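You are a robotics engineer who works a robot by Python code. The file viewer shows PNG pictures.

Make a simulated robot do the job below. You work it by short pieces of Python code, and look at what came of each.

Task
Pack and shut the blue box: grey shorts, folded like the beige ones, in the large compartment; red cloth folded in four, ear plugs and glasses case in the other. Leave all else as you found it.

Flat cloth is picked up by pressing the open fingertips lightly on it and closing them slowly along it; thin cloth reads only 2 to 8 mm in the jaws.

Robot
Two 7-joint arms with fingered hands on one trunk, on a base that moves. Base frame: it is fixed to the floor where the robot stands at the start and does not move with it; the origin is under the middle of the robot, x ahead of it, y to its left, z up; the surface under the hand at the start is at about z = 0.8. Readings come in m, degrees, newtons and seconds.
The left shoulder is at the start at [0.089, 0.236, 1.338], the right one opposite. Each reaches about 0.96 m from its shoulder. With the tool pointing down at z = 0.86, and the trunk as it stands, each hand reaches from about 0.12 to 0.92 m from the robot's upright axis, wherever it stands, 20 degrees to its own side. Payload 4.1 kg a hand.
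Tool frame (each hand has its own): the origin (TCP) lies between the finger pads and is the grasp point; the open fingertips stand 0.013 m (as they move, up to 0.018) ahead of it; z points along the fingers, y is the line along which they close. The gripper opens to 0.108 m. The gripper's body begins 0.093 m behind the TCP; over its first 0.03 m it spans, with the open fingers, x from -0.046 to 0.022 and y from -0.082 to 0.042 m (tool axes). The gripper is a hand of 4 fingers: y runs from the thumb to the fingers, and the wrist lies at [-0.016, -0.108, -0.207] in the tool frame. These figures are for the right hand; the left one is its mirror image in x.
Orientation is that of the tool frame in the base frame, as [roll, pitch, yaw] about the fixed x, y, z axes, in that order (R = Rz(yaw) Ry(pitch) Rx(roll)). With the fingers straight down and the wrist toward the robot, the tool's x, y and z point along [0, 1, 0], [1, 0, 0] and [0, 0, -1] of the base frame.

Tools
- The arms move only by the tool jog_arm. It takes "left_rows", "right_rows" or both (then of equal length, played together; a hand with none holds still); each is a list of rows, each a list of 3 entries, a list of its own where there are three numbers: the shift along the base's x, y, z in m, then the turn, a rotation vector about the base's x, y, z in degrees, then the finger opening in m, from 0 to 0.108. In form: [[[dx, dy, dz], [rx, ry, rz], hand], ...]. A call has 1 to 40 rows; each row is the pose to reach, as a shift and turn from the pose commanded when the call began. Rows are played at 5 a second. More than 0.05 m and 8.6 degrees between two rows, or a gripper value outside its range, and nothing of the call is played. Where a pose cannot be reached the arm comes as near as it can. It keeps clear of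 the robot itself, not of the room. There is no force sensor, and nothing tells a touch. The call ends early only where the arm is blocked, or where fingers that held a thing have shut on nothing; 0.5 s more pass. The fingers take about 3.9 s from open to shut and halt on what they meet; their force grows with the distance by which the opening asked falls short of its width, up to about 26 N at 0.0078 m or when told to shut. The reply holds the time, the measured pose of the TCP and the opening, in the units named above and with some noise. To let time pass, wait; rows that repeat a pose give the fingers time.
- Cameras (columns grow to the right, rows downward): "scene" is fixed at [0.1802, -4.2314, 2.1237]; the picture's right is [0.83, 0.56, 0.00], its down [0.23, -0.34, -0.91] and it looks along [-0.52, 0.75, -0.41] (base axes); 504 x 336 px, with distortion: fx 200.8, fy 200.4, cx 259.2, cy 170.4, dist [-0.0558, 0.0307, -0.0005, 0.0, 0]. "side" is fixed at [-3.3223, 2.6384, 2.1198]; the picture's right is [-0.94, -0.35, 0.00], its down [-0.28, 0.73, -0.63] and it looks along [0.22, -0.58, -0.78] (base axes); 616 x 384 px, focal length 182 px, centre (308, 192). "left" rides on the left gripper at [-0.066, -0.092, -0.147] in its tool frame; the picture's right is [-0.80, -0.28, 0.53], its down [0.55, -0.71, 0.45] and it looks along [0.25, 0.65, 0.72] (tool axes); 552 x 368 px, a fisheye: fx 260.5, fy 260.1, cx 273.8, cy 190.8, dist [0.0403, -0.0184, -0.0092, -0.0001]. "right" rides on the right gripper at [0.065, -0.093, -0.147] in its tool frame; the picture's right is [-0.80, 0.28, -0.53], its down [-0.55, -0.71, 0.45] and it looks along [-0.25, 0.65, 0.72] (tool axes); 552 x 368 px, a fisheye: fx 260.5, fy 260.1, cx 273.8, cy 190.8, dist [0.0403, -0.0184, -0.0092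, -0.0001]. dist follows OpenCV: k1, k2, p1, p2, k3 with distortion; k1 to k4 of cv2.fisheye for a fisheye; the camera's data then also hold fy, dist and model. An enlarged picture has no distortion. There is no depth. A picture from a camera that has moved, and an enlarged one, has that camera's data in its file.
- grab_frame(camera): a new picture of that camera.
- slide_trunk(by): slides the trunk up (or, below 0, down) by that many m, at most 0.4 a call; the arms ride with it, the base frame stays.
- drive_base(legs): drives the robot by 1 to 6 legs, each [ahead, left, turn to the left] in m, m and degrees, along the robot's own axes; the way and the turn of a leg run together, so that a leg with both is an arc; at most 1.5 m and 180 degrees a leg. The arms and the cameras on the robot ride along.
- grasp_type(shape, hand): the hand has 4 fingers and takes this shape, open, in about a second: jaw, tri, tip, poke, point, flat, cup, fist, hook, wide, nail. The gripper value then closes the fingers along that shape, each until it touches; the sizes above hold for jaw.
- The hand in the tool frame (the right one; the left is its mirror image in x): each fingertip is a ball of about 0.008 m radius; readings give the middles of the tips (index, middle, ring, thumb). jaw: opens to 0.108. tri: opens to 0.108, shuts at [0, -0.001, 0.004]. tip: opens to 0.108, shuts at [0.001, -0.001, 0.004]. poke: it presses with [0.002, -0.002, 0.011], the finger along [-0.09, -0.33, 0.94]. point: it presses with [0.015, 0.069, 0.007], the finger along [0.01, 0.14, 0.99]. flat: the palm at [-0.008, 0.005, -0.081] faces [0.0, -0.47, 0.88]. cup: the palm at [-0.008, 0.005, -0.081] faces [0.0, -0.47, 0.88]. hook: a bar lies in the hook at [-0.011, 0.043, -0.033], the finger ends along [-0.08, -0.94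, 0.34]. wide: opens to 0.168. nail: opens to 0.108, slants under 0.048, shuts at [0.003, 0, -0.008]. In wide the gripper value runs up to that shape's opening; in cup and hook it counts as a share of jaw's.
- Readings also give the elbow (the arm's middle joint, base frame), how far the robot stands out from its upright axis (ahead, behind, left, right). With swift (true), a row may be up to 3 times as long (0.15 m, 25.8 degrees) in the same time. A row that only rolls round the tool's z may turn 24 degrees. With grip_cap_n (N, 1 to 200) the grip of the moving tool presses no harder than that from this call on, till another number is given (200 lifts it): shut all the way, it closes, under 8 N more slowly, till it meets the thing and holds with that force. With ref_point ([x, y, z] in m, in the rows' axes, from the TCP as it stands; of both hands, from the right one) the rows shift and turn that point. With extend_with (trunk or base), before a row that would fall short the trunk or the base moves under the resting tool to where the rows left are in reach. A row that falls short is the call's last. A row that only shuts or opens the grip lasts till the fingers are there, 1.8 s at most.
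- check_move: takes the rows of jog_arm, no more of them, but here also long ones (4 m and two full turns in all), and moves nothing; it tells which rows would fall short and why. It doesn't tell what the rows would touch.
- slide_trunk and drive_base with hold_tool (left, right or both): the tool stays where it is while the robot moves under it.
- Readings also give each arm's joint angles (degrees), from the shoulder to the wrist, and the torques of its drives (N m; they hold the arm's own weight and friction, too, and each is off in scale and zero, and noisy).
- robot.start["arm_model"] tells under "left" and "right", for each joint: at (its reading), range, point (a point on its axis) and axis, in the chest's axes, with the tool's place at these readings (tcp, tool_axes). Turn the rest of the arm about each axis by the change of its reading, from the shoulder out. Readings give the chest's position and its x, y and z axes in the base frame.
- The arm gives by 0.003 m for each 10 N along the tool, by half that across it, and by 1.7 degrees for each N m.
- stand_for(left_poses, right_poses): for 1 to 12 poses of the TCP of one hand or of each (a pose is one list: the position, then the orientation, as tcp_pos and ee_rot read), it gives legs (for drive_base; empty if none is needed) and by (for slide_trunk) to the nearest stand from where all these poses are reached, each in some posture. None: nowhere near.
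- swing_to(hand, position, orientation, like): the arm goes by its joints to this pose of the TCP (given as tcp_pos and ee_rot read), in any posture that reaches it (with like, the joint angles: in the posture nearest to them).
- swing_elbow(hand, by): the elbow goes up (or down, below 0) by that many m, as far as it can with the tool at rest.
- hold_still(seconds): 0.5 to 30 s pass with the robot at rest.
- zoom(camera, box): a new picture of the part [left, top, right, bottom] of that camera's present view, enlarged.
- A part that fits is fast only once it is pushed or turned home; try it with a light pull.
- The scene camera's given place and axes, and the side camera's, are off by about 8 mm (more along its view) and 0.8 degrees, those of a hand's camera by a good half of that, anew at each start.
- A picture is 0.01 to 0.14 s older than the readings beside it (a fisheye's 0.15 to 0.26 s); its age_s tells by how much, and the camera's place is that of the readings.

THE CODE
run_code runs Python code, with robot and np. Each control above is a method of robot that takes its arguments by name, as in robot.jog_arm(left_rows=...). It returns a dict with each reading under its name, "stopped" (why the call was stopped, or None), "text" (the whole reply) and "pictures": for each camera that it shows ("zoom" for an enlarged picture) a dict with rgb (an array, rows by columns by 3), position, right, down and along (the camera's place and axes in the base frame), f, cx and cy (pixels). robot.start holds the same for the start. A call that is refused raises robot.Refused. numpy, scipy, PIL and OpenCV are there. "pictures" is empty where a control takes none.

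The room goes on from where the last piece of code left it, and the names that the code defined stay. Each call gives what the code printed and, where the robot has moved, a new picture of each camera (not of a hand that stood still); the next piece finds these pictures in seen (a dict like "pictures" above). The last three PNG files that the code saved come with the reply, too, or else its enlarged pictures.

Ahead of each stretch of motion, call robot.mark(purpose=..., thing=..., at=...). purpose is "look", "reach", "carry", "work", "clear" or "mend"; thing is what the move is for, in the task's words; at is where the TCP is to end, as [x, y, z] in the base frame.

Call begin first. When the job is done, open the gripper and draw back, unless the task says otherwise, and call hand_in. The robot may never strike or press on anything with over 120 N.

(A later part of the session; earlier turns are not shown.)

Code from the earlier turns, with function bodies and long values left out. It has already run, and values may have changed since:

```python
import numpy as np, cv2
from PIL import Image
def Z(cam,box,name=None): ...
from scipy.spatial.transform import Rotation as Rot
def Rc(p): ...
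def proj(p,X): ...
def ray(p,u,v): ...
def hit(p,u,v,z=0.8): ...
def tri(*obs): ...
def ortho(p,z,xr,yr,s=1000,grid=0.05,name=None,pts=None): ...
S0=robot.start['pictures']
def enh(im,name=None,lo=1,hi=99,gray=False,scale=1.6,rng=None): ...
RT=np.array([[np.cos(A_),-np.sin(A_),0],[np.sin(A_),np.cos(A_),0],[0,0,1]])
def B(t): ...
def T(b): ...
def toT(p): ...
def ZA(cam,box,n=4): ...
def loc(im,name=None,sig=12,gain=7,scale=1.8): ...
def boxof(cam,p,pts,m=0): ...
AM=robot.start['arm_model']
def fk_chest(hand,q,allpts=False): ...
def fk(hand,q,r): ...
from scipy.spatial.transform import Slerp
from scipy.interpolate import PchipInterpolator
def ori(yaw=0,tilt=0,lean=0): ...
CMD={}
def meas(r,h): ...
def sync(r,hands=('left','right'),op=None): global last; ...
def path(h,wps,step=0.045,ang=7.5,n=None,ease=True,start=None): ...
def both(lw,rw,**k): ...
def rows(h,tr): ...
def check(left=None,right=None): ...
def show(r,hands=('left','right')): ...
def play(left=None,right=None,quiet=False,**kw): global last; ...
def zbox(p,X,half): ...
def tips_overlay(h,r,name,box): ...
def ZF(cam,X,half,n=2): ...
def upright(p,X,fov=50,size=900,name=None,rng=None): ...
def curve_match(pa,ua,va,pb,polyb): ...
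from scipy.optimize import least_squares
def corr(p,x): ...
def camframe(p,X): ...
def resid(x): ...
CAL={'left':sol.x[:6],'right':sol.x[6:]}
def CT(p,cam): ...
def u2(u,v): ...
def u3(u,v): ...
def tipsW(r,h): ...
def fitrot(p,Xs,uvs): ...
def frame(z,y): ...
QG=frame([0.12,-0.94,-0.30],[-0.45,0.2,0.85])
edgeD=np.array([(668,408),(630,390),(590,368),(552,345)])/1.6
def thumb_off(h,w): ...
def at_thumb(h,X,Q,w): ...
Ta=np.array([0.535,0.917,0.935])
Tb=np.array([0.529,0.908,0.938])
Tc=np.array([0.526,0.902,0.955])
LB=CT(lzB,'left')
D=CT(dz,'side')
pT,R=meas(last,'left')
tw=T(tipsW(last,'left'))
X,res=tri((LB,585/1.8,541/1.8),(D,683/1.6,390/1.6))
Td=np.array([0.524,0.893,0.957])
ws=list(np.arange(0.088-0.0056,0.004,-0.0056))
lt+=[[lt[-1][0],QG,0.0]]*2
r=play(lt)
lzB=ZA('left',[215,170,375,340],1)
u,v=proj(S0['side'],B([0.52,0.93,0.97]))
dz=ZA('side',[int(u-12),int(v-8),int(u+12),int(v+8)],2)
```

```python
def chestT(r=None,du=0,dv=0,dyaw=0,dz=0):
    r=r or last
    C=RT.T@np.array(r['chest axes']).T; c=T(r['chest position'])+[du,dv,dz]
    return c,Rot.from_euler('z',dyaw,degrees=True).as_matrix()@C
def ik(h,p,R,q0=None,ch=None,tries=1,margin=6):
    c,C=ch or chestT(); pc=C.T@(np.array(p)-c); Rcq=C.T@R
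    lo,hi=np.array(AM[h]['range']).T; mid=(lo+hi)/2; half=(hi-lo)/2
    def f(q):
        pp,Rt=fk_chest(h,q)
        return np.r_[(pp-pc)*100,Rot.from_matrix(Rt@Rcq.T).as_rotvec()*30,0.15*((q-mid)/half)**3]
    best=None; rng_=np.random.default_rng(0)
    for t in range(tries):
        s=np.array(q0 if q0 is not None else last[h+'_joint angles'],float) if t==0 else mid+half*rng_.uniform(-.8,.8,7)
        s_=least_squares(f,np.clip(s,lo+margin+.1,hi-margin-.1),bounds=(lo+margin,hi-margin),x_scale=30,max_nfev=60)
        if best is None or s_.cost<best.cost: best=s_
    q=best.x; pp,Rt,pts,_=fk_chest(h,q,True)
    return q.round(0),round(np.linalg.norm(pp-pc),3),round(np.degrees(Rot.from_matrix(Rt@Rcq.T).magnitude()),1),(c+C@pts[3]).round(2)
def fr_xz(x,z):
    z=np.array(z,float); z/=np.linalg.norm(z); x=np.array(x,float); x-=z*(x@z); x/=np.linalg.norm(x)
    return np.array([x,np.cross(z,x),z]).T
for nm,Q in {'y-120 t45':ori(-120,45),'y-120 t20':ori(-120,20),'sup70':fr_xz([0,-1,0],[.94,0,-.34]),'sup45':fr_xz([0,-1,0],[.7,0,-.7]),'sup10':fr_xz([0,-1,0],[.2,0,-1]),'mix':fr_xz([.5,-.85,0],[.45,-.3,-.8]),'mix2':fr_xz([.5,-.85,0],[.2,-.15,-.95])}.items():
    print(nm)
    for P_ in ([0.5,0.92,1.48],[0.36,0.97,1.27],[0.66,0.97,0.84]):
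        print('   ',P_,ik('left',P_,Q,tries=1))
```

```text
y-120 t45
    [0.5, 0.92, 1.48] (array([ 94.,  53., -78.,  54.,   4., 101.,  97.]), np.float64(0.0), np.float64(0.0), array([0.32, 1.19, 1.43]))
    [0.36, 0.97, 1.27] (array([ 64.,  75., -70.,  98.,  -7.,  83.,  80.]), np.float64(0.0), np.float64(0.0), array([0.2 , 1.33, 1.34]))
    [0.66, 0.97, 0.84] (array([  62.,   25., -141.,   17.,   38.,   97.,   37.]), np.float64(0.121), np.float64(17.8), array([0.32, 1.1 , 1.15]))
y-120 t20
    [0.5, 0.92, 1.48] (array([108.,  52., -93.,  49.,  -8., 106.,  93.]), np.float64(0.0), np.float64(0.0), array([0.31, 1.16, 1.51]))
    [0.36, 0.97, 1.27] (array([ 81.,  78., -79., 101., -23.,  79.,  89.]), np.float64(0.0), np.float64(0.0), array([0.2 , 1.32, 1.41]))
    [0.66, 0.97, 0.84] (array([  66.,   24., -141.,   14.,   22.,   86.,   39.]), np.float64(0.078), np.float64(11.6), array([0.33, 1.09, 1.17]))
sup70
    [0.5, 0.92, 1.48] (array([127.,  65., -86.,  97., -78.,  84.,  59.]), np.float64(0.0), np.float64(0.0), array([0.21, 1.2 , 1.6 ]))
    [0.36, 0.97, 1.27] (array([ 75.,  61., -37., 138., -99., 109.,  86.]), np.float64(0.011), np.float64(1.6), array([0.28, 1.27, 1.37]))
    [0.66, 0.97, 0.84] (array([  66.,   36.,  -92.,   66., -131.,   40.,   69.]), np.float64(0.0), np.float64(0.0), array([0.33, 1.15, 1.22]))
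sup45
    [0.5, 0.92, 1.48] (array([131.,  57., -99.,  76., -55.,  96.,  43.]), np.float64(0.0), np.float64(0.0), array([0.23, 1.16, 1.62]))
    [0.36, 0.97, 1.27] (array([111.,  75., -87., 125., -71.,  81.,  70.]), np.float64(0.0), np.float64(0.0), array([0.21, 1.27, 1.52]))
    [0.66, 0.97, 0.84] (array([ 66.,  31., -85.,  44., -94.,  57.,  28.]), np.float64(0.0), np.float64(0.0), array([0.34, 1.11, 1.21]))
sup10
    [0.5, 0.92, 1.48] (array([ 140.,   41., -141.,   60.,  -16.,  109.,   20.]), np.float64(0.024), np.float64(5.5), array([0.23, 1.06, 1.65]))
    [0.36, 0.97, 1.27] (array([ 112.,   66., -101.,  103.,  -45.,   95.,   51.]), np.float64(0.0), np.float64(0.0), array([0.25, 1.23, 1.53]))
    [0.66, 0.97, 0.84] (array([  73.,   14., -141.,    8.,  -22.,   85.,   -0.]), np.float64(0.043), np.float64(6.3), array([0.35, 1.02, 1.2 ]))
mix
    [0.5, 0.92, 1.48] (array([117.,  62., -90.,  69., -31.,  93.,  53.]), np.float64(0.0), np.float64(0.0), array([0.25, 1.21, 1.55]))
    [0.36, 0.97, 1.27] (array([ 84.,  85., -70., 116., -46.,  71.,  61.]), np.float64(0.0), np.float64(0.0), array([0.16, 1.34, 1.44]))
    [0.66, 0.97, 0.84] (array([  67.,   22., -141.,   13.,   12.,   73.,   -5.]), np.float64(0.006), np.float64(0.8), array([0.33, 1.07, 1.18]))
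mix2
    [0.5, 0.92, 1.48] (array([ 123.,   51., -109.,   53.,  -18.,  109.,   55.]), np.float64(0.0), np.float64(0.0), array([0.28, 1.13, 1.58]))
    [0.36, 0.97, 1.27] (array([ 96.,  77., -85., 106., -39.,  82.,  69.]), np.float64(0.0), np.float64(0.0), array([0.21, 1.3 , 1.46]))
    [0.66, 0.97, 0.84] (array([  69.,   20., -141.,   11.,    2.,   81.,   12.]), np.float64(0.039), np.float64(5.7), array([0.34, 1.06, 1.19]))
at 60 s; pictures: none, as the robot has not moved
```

```python
def mid(Qa,Qb,s): return Slerp([0,1],Rot.from_matrix(np.array([Qa,Qb])))(s).as_matrix()
def sup(t): return fr_xz([0,-1,0],[np.sin(np.radians(t)),0,-np.cos(np.radians(t))])
QS=sup(52); QR=CMD['right'][1]; QR2=ori(40,30)
def sync_paths(lw,rw,n):
    """same-time waypoints for both hands"""
    out=[]
    for h,wps in (('left',lw),('right',rw)):
        st=CMD[h]; Ps=[st[0]]+[np.array(w[0],float) for w in wps]; Rs=[st[1]]+[w[1] for w in wps]; Os=[st[2]]+[w[2] for w in wps]
        ts=np.linspace(0,1,len(Ps)); w=np.ones(n); w[0]=w[-1]=0.5; s=np.clip(np.cumsum(w)/w.sum(),0,1)
        pp=PchipInterpolator(ts,np.array(Ps))(s); rr=Slerp(ts,Rot.from_matrix(np.array(Rs)))(s).as_matrix(); oo=np.interp(s,ts,Os)
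        out.append([[pp[i],rr[i],float(oo[i])] for i in range(n)])
    return out
lt,rt=sync_paths([((0.50,1.02,1.11),mid(QG,QS,0.2),0),((0.50,1.03,1.31),mid(QG,QS,0.6),0),((0.50,0.93,1.47),QS,0)],
                 [((0.56,0.69,1.40),mid(QR,QR2,0.4),0),((0.52,0.60,1.26),mid(QR,QR2,0.8),0),((0.50,0.62,1.13),QR2,0)],22)
print([round(np.linalg.norm(a[0]-b[0]),2) for a,b in zip(lt,rt)])
c=check(lt,rt)
if 'every row' in c['text']:
    robot.mark(purpose='work',thing='grey shorts',at=B([0.50,0.93,1.47]).tolist())
    r=play(lt,rt)
    u,v=proj(S0['side'],B([0.5,0.85,1.15])); dz=ZA('side',[int(u-36),int(v-22),int(u+36),int(v+22)],1); enh(dz['rgb'],'o2.png',scale=1.6)
    u,v=proj(S0['scene'],B([0.5,0.8,1.2])); sz=ZA('scene',[int(u-24),int(v-16),int(u+24),int(v+16)],1); enh(sz['rgb'],'o3.png',scale=2);
```

```text
[np.float64(0.5), np.float64(0.48), np.float64(0.47), np.float64(0.47), np.float64(0.46), np.float64(0.45), np.float64(0.45), np.float64(0.44), np.float64(0.43), np.float64(0.42), np.float64(0.42), np.float64(0.42), np.float64(0.42), np.float64(0.43), np.float64(0.44), np.float64(0.44), np.float64(0.44), np.float64(0.44), np.float64(0.45), np.float64(0.45), np.float64(0.46), np.float64(0.46)]
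CHECK every row is in reach
left fingertips at the last pose, as now bent (base frame): [[0.609, 0.871, 1.463], [0.609, 0.851, 1.467], [0.605, 0.835, 1.47], [0.612, 0.863, 1.473]]
right fingertips at the last pose, as now bent (base frame): [[0.582, 0.564, 1.134], [0.583, 0.549, 1.132], [0.588, 0.533, 1.133], [0.569, 0.557, 1.131]]
left T [0.4985 0.9272 1.4709] err [-0.0015 -0.0028  0.0009] rot err 0.4 w 0.0 q [140.7, 60.0, -113.4, 85.5, -52.1, 83.5, 42.3] tq [17.91, 0.22, 7.95, -5.82, 0.73, -0.13, -0.1] elbow [0.18 1.16 1.65]
right T [0.4978 0.6186 1.1308] err [-0.0022 -0.0014  0.0008] rot err 0.4 w 0.0028 q [29.6, 62.3, -39.3, 133.0, 30.8, -40.3, 40.6] tq [16.44, 17.45, 8.48, 4.62, -1.39, 1.51, 0.05] elbow [0.15 0.22 1.18]
t 66.6 stopped None
at 67 s; pictures: scene, right, left, side, o2.png, o3.png
```

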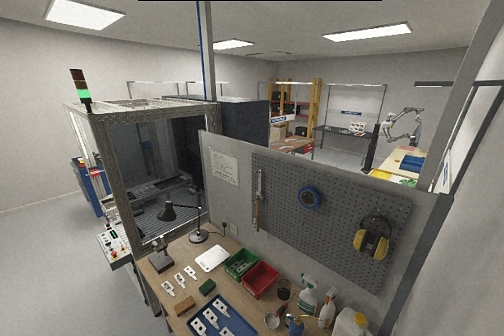

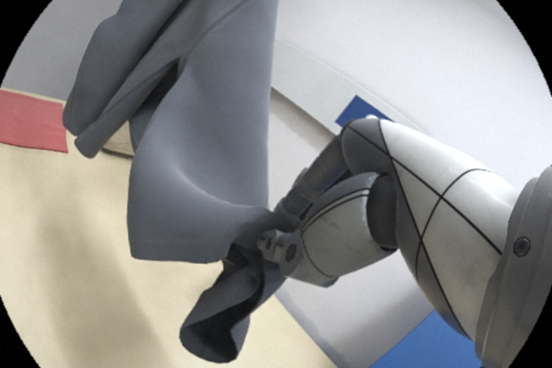

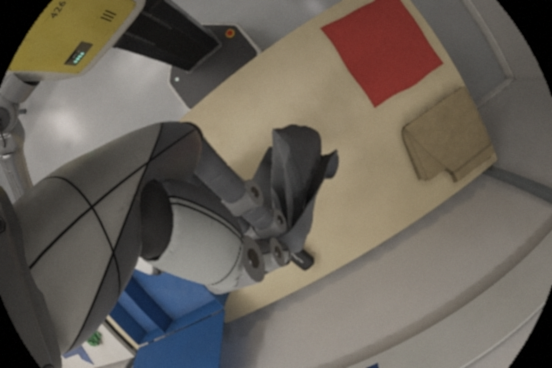

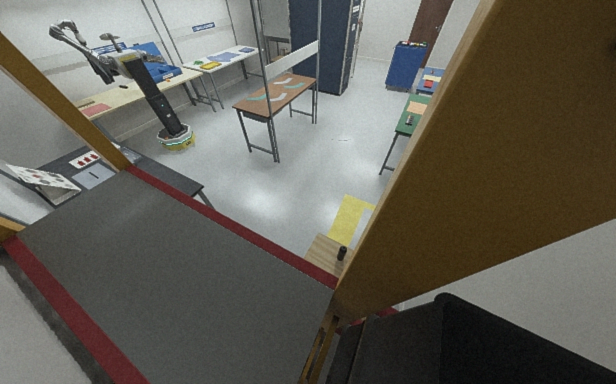

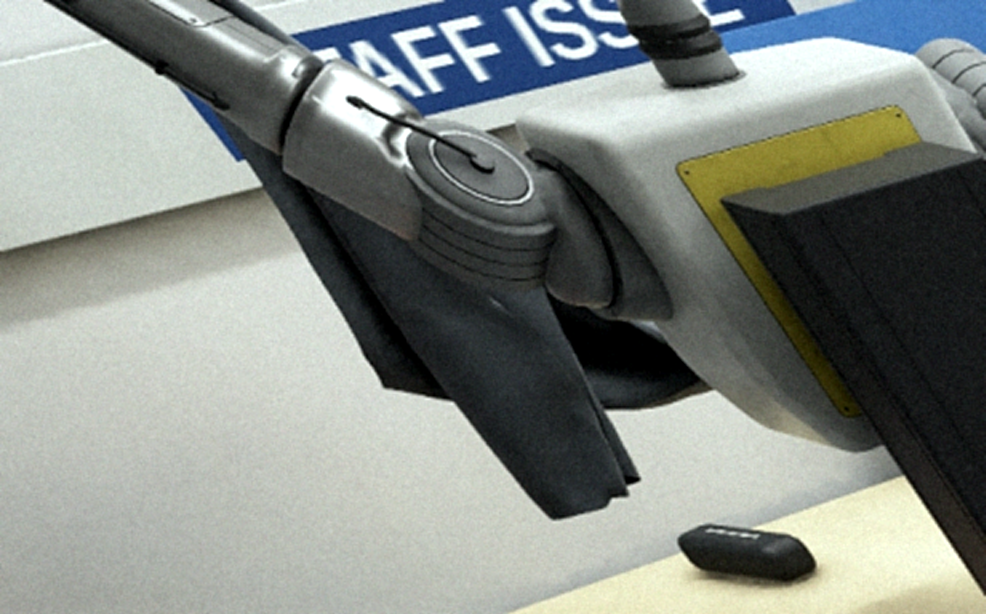

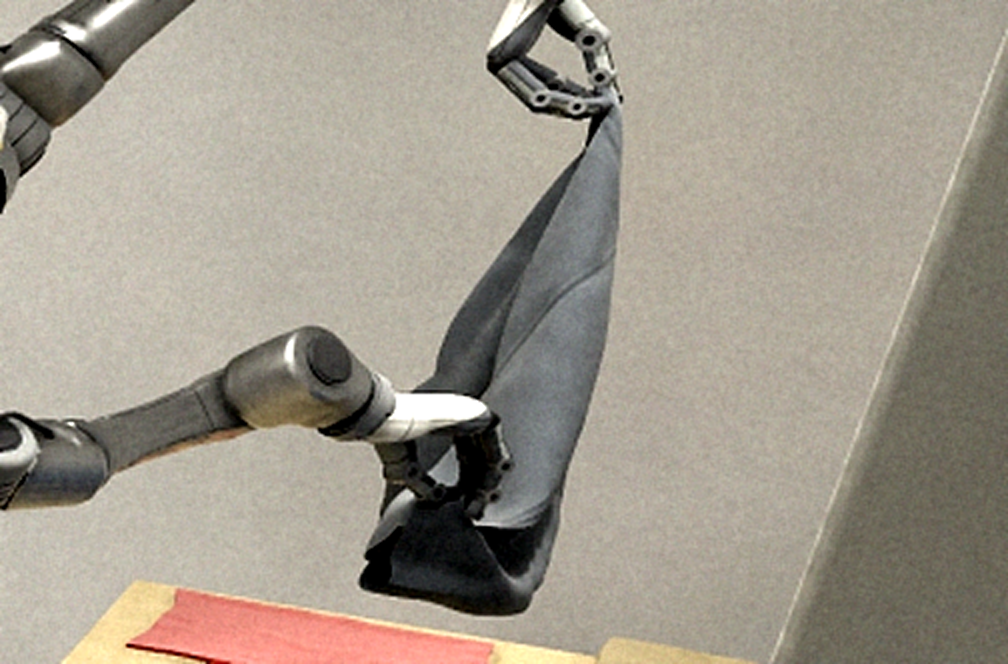

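```python
print(last['left_fingertips'])
p=ZA('left',[225,185,335,300],2); enh(p['f32'],'o1.png',rng=(10,120),scale=1.8)
u,v=proj(CT(S0['scene'],'scene'),[0.5,0.92,1.46]); sz=ZA('scene',[int(u-6),int(v-4),int(u+6),int(v+4)],3); enh(sz['rgb'],'o3.png',scale=1.6);
```

```text
[[-0.0094, 0.0074, 0.0056], [0.0117, 0.0023, 0.0055], [0.0277, 0.0002, -0.0005], [-0.0017, -0.0034, 0.0017]]
at 69 s; pictures: o1.png, o3.png
```

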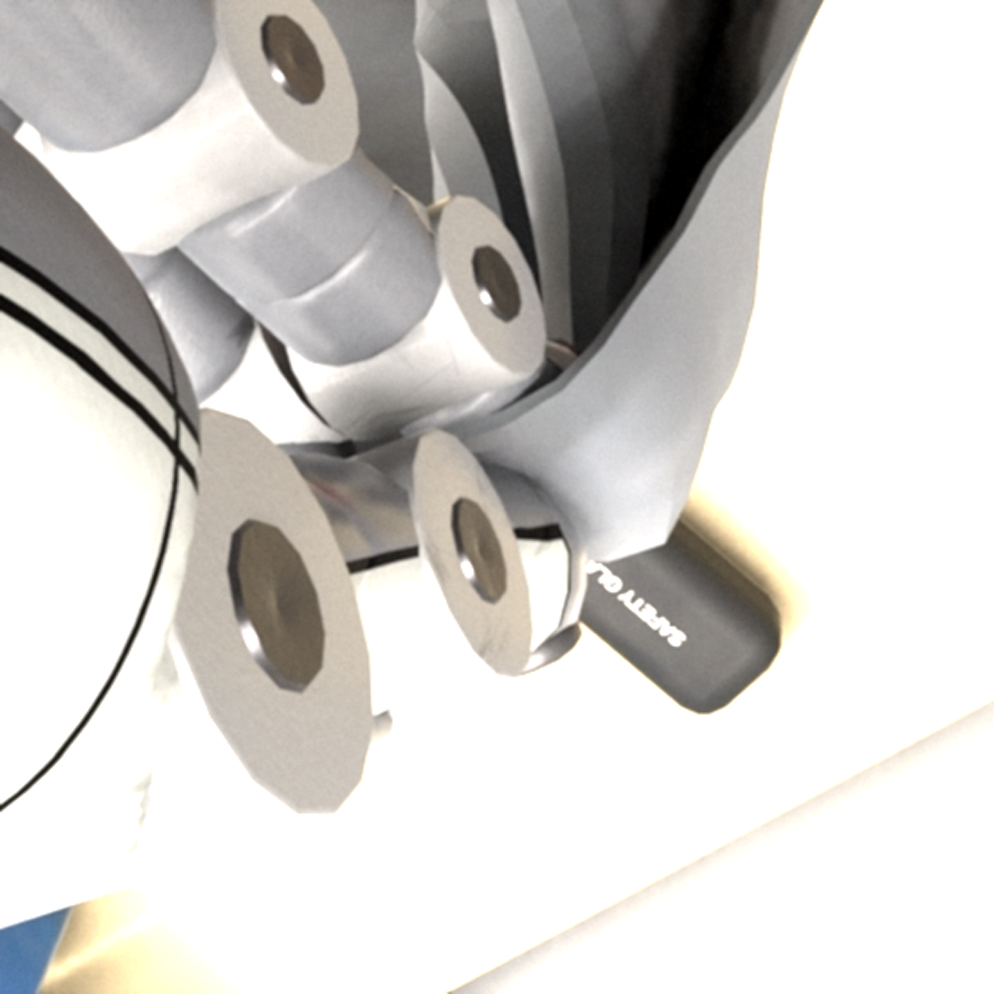

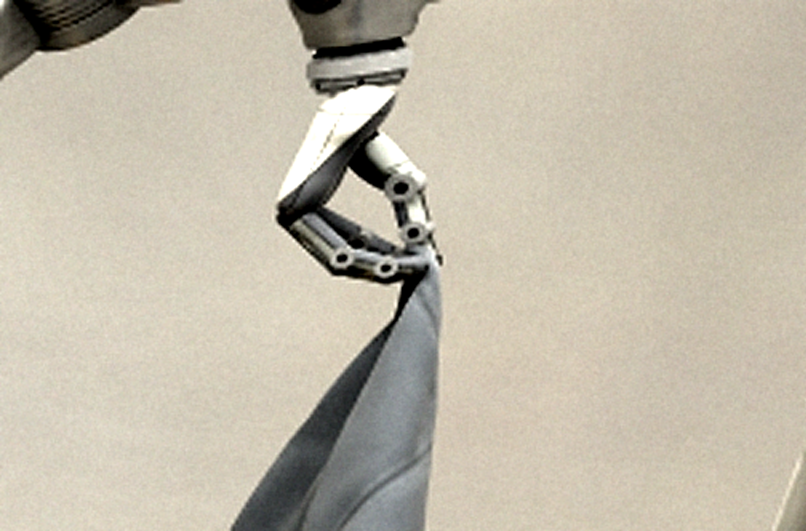

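```python
robot.mark(purpose='clear',thing='grey shorts',at=B([0.47,0.60,1.14]).tolist())
p0=CMD['right'][0]
rt=[[p0,QR2,0.02]]+path('right',[((0.47,0.59,1.15),QR2,0.05)],start=[p0,QR2,0.02],n=5)
r=play(right=rt)
```

```text
right T [0.4688 0.5898 1.1512] err [-0.0012 -0.0002  0.0012] rot err 0.4 w 0.0497 q [25.4, 69.9, -34.8, 138.1, 33.6, -37.6, 42.1] tq [13.61, 18.91, 7.77, 4.34, -1.47, 1.37, 0.04] elbow [0.11 0.19 1.21]
t 72.5 stopped None
at 73 s; pictures: scene, right, side
```

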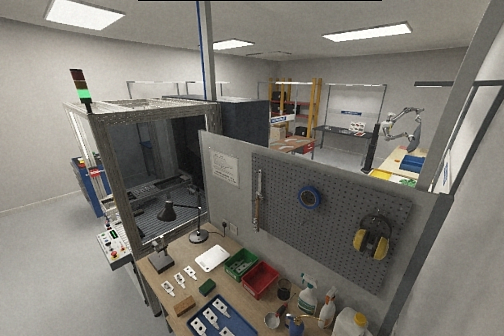

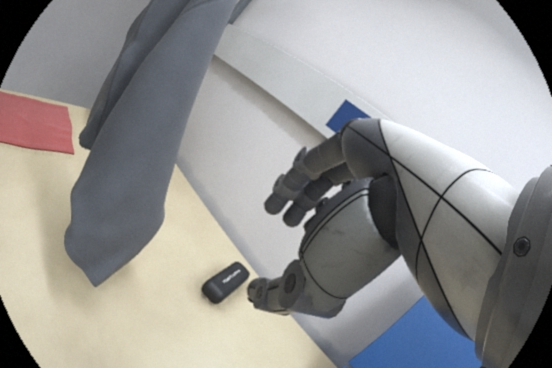

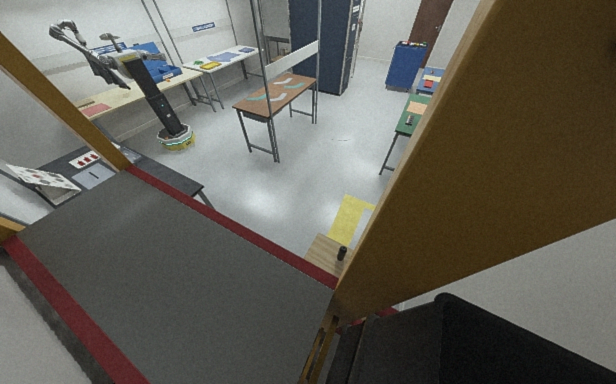

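```python
SR=robot.grab_frame(camera='right')['pictures']['right']
rzA=ZA('right',zbox(SR,[0.5,0.9,1.05],130),1); U1=upright(rzA,[0.5,0.9,1.08],fov=75,size=1000,name='o1.png',rng=(20,170))
u,v=proj(CT(S0['side'],'side'),[0.5,0.9,1.1]); dz=ZA('side',[int(u-30),int(v-19),int(u+30),int(v+19)],1); enh(dz['rgb'],'o2.png',scale=1.6)
u,v=proj(CT(S0['scene'],'scene'),[0.5,0.9,1.15]); sz=ZA('scene',[int(u-24),int(v-16),int(u+24),int(v+16)],2); enh(sz['rgb'],'o3.png',scale=2);
```

```text
at 75 s; pictures: o1.png, o2.png, o3.png
```

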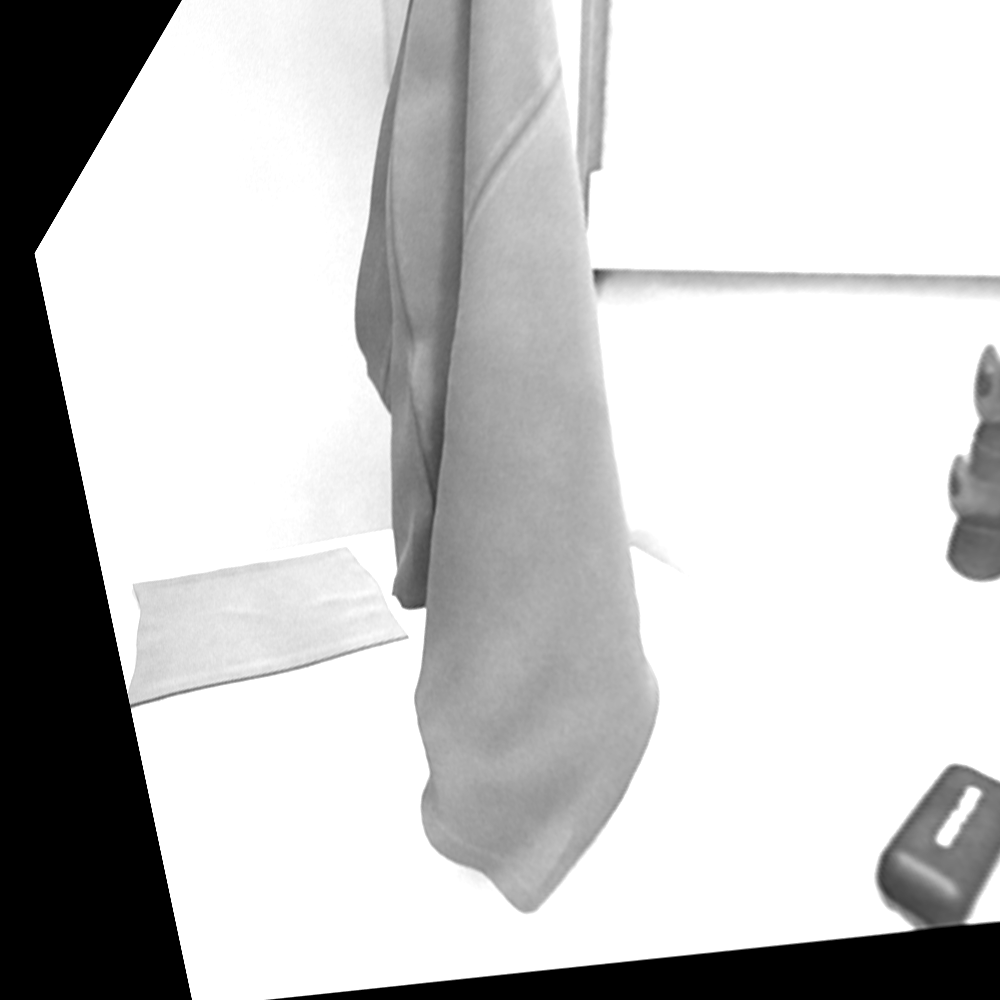

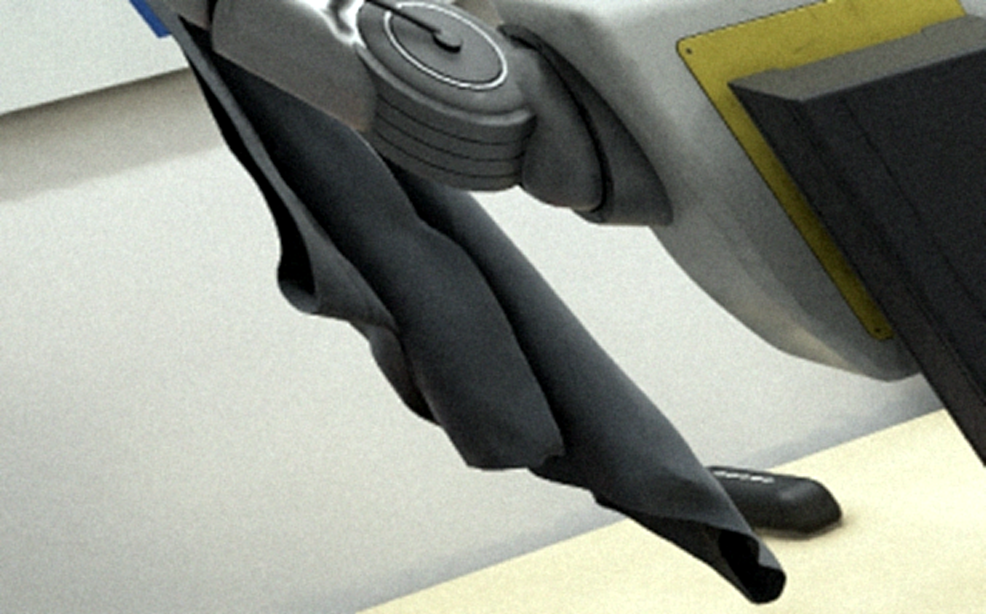

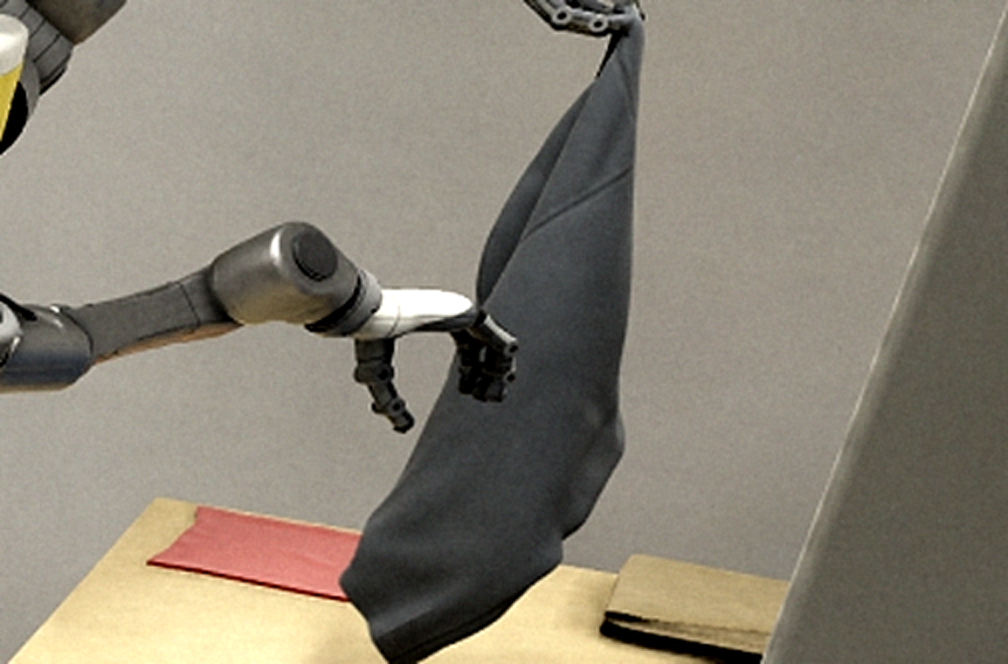

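```python
SL=robot.grab_frame(camera='left')['pictures']['left']
lzA=ZA('left',[235,110,375,270],3); enh(lzA['f32'],'o1.png',gray=True,rng=(10,130),scale=2)
u,v=proj(CT(S0['side'],'side'),[0.5,0.98,1.15]); dz=ZA('side',[int(u-15),int(v-11),int(u+15),int(v+11)],8); enh(dz['f32'],'o2.png',gray=True,rng=(5,85),scale=2)
```

```text
at 80 s; pictures: o1.png, o2.png
```

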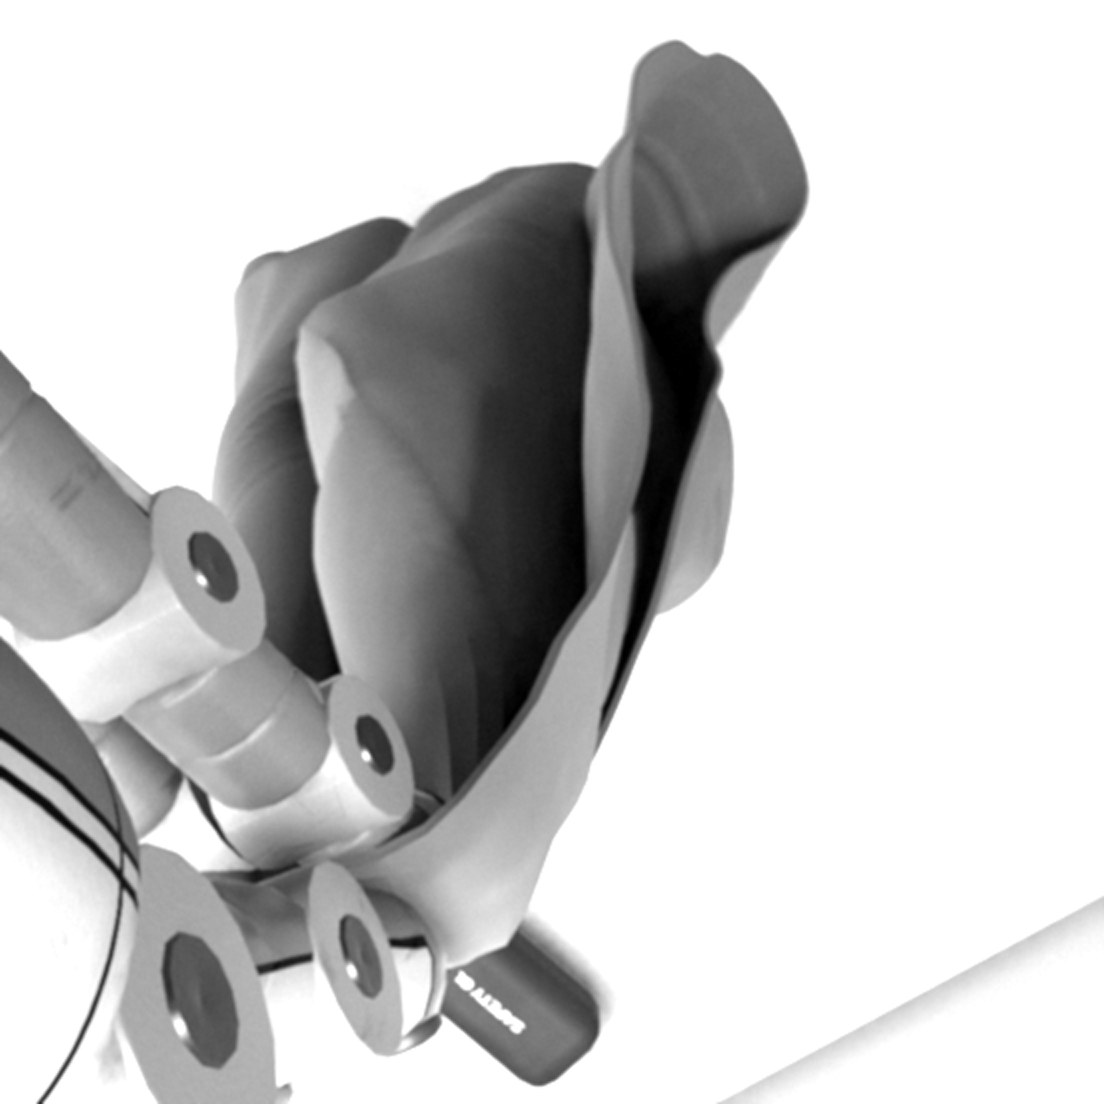

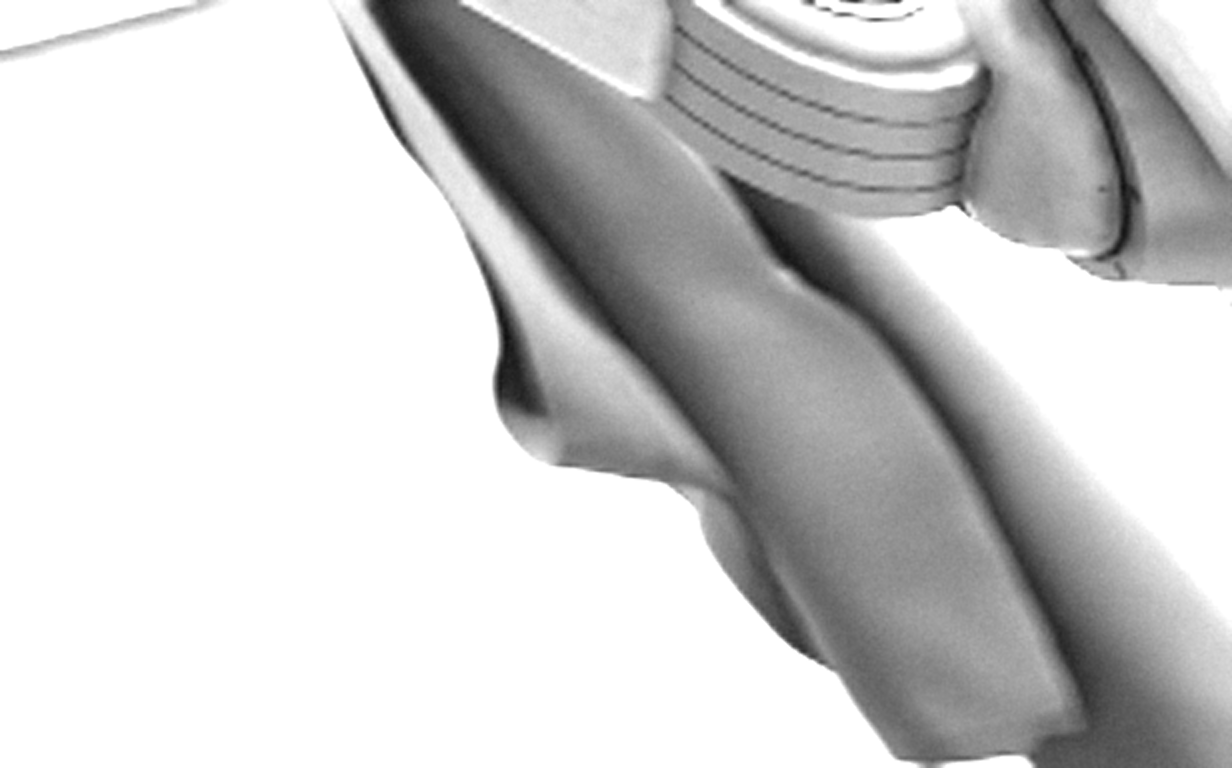

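```python
LA=CT(lzA,'left'); D=CT(dz,'side')
sil=np.array([(440,185),(480,260),(500,340),(495,390),(510,435),(555,463),(610,472),(665,483),(700,515),(705,545),(760,610),(800,655)])/2
for q in [(720,370),(705,320),(740,262),(790,225),(806,180),(770,95),(715,55),(680,42),(640,60),(732,470)]:
    # all crossings of the epipolar line with the side silhouette
    out=[]
    for i in range(len(sil)-1):
        X,res,qq=curve_match(LA,q[0]/2,q[1]/2,D,sil[i:i+2])
        if res<0.002: out.append((X.round(3).tolist(),(qq*2).round().tolist()))
    print(q,out)
im=enh(dz['f32'],gray=True,rng=(5,85),scale=2).copy()
for q,col in [((715,55),(255,0,0)),((806,180),(0,255,0)),((680,42),(0,0,255)),((705,320),(255,0,255))]:
    d_=ray(LA,q[0]/2,q[1]/2); uv=proj(D,[LA['position']+d_*t for t in np.arange(0.3,0.8,0.05)])*2
    for a_ in uv: cv2.circle(im,tuple(int(x) for x in a_),4,col,-1)
Image.fromarray(im).save('o1.png')
```

```text
(720, 370) [([0.528, 0.996, 1.188], [489.0, 297.0]), ([0.543, 0.997, 1.116], [610.0, 472.0]), ([0.543, 0.996, 1.115], [617.0, 473.0])]
(705, 320) [([0.515, 1.0, 1.191], [489.0, 297.0]), ([0.527, 1.002, 1.12], [610.0, 472.0]), ([0.527, 1.001, 1.119], [617.0, 473.0])]
(740, 262) [([0.511, 1.016, 1.17], [498.0, 364.0]), ([0.518, 1.02, 1.131], [555.0, 463.0]), ([0.517, 1.018, 1.129], [568.0, 465.0])]
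(790, 225) [([0.513, 1.032, 1.146], [510.0, 435.0]), ([0.513, 1.032, 1.146], [510.0, 435.0])]
(806, 180) []
(770, 95) []
(715, 55) [([0.462, 1.039, 1.173], [495.0, 390.0]), ([0.462, 1.04, 1.168], [500.0, 405.0]), ([0.463, 1.042, 1.152], [527.0, 446.0])]
(680, 42) [([0.454, 1.034, 1.182], [497.0, 367.0]), ([0.456, 1.038, 1.146], [555.0, 463.0]), ([0.455, 1.037, 1.144], [565.0, 465.0])]
(640, 60) [([0.451, 1.022, 1.199], [494.0, 315.0]), ([0.452, 1.024, 1.191], [500.0, 340.0]), ([0.453, 1.026, 1.139], [606.0, 471.0]), ([0.453, 1.025, 1.138], [610.0, 472.0])]
(732, 470) [([0.55, 0.984, 1.196], [480.0, 260.0]), ([0.551, 0.984, 1.193], [482.0, 268.0]), ([0.574, 0.982, 1.105], [635.0, 477.0])]
at 80 s; pictures: o1.png
```

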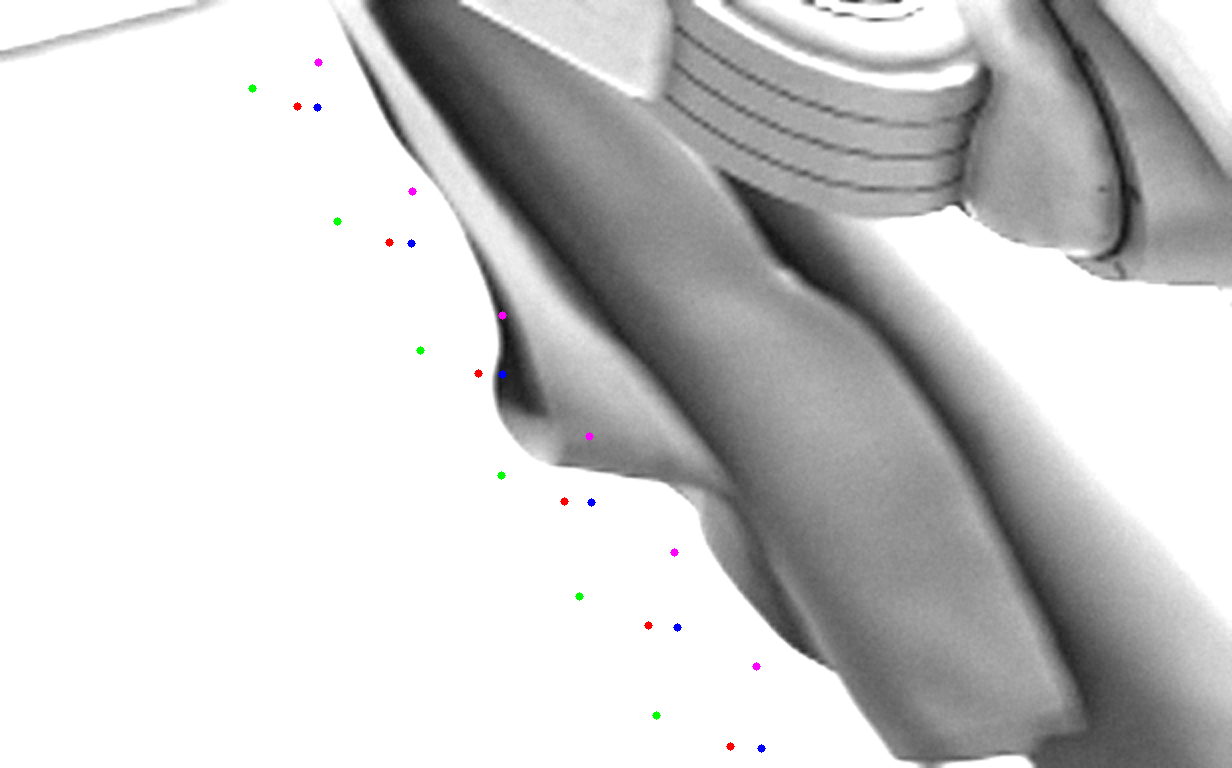

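```python
QL2=ori(-45,48)
lt=path('left',[((0.505,0.93,1.47),fr_xz([.5,-.85,0.2],[.5,-.4,-.7]),0),((0.52,0.93,1.47),ori(-105,42),0),((0.54,0.94,1.47),QL2,0)],ang=6)
print(len(lt)); c=check(lt)
if 'every row' in c['text']:
    robot.mark(purpose='work',thing='grey shorts',at=B([0.54,0.94,1.47]).tolist())
    r=play(lt)
```

```text
31
CHECK every row is in reach
left fingertips at the last pose, as now bent (base frame): [[0.648, 0.854, 1.472], [0.661, 0.87, 1.469], [0.67, 0.884, 1.471], [0.647, 0.866, 1.467]]
left T [0.5385 0.9394 1.4707] err [-0.0015 -0.0006  0.0007] rot err 0.3 w 0.0 q [98.3, 89.2, -85.6, 120.4, 30.8, -4.4, 79.1] tq [16.76, 2.92, 11.46, -2.73, -0.28, 0.39, 0.03] elbow [0.14 1.34 1.48]
t 87.4 stopped None
at 87 s; pictures: scene, left, side
```

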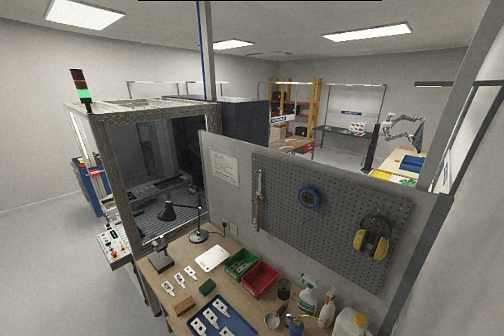

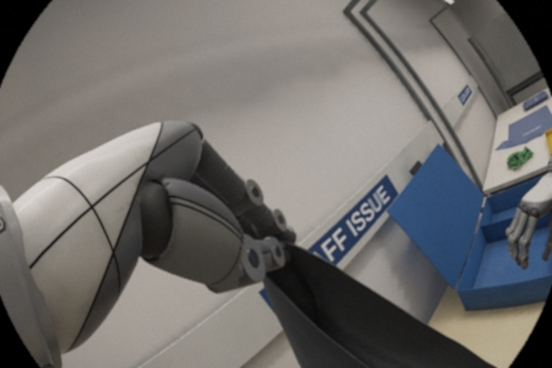

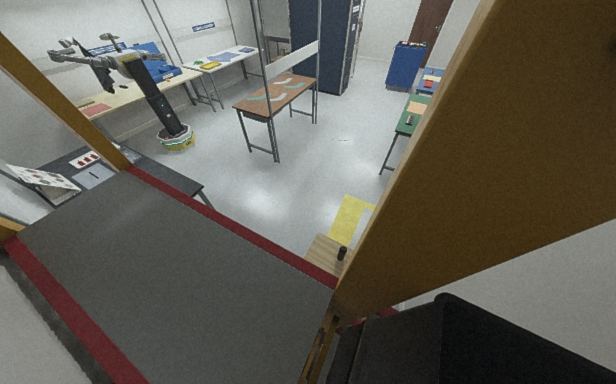

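```python
SR=robot.grab_frame(camera='right')['pictures']['right']
rzA=ZA('right',[40,0,260,220],1); U1=upright(rzA,[0.52,0.9,1.13],fov=70,size=1000,name='o1.png',rng=(10,160))
lzA=ZA('left',[250,225,500,368],1); enh(lzA['rgb'],'o2.png',gray=True,rng=(5,110),scale=2)
u,v=proj(CT(S0['scene'],'scene'),[0.5,0.9,1.17]); sz=ZA('scene',[int(u-22),int(v-15),int(u+22),int(v+15)],2); enh(sz['rgb'],'o3.png',scale=2);
```

```text
at 92 s; pictures: o1.png, o2.png, o3.png
```

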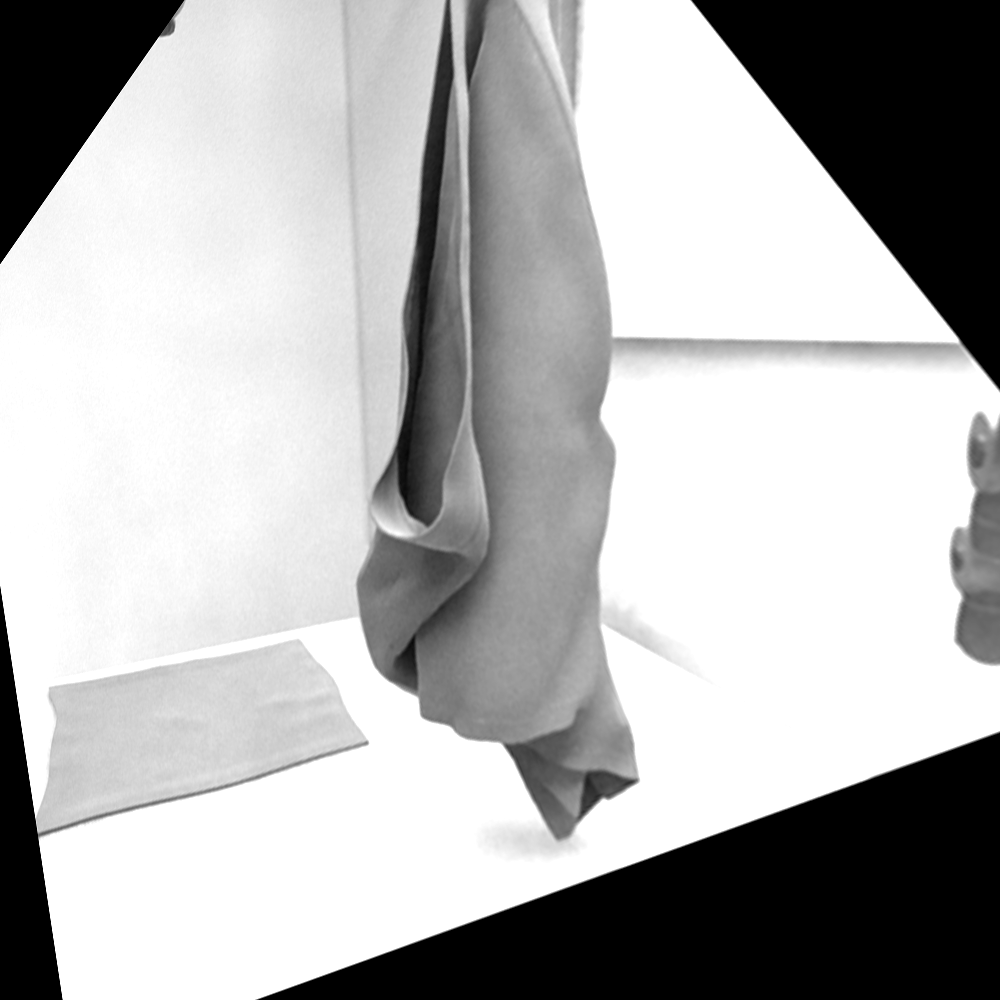

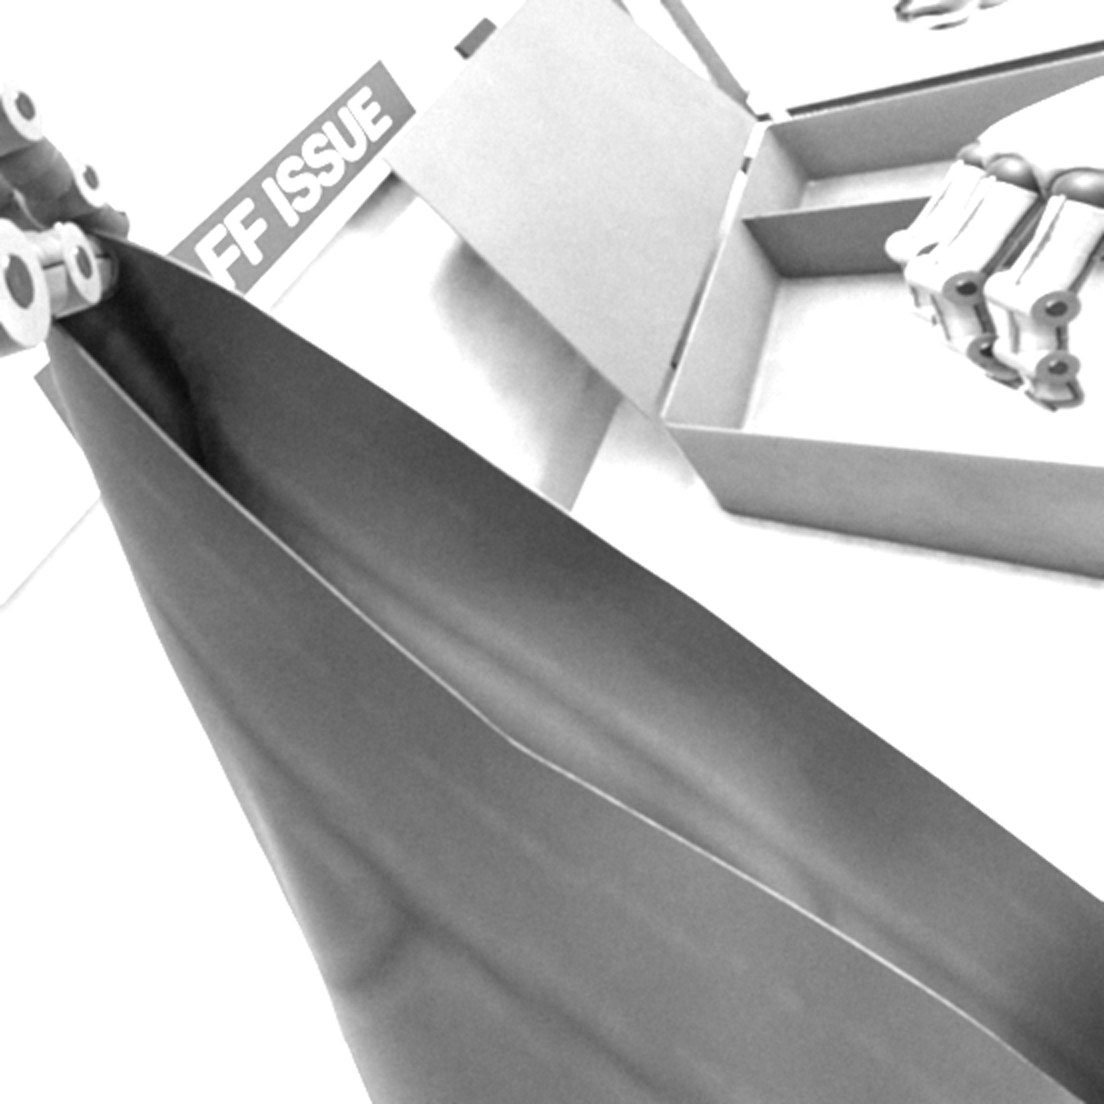

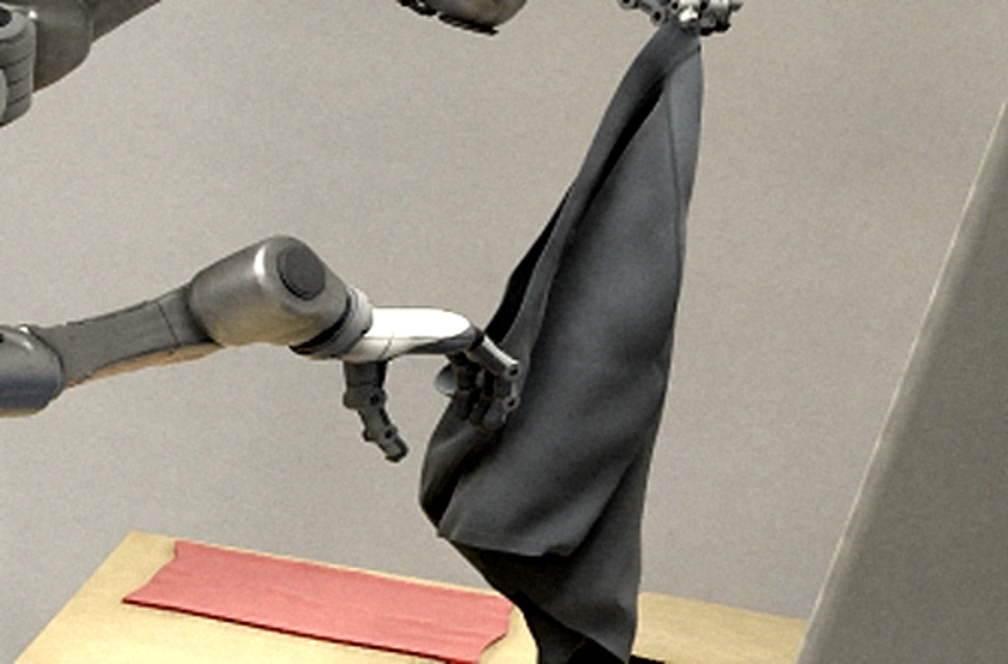

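```python
uv=proj(SR,B(U1['position']+ray(U1,425,525))); print(uv)
rzB=ZA('right',[int(uv[0]-32),max(0,int(uv[1]-32)),int(uv[0]+32),int(uv[1]+32)],3); RB=CT(rzB,'right')
UB=upright(corr(rzB,CAL['right']),U1['position']+0.45*ray(U1,425,525),fov=20,size=900,name='o1.png',rng=(10,170))
u,v=proj(CT(S0['side'],'side'),[0.45,0.9,1.13]); dz=ZA('side',[int(u-15),int(v-10),int(u+15),int(v+10)],6); enh(dz['f32'],'o2.png',gray=True,rng=(5,95),scale=1.8)
lzA=ZA('left',[380,300,520,368],2); enh(lzA['rgb'],'o3.png',gray=True,rng=(5,110),scale=1.8);
```

```text
[126.96048385  87.29362536]
at 95 s; pictures: o1.png, o2.png, o3.png
```

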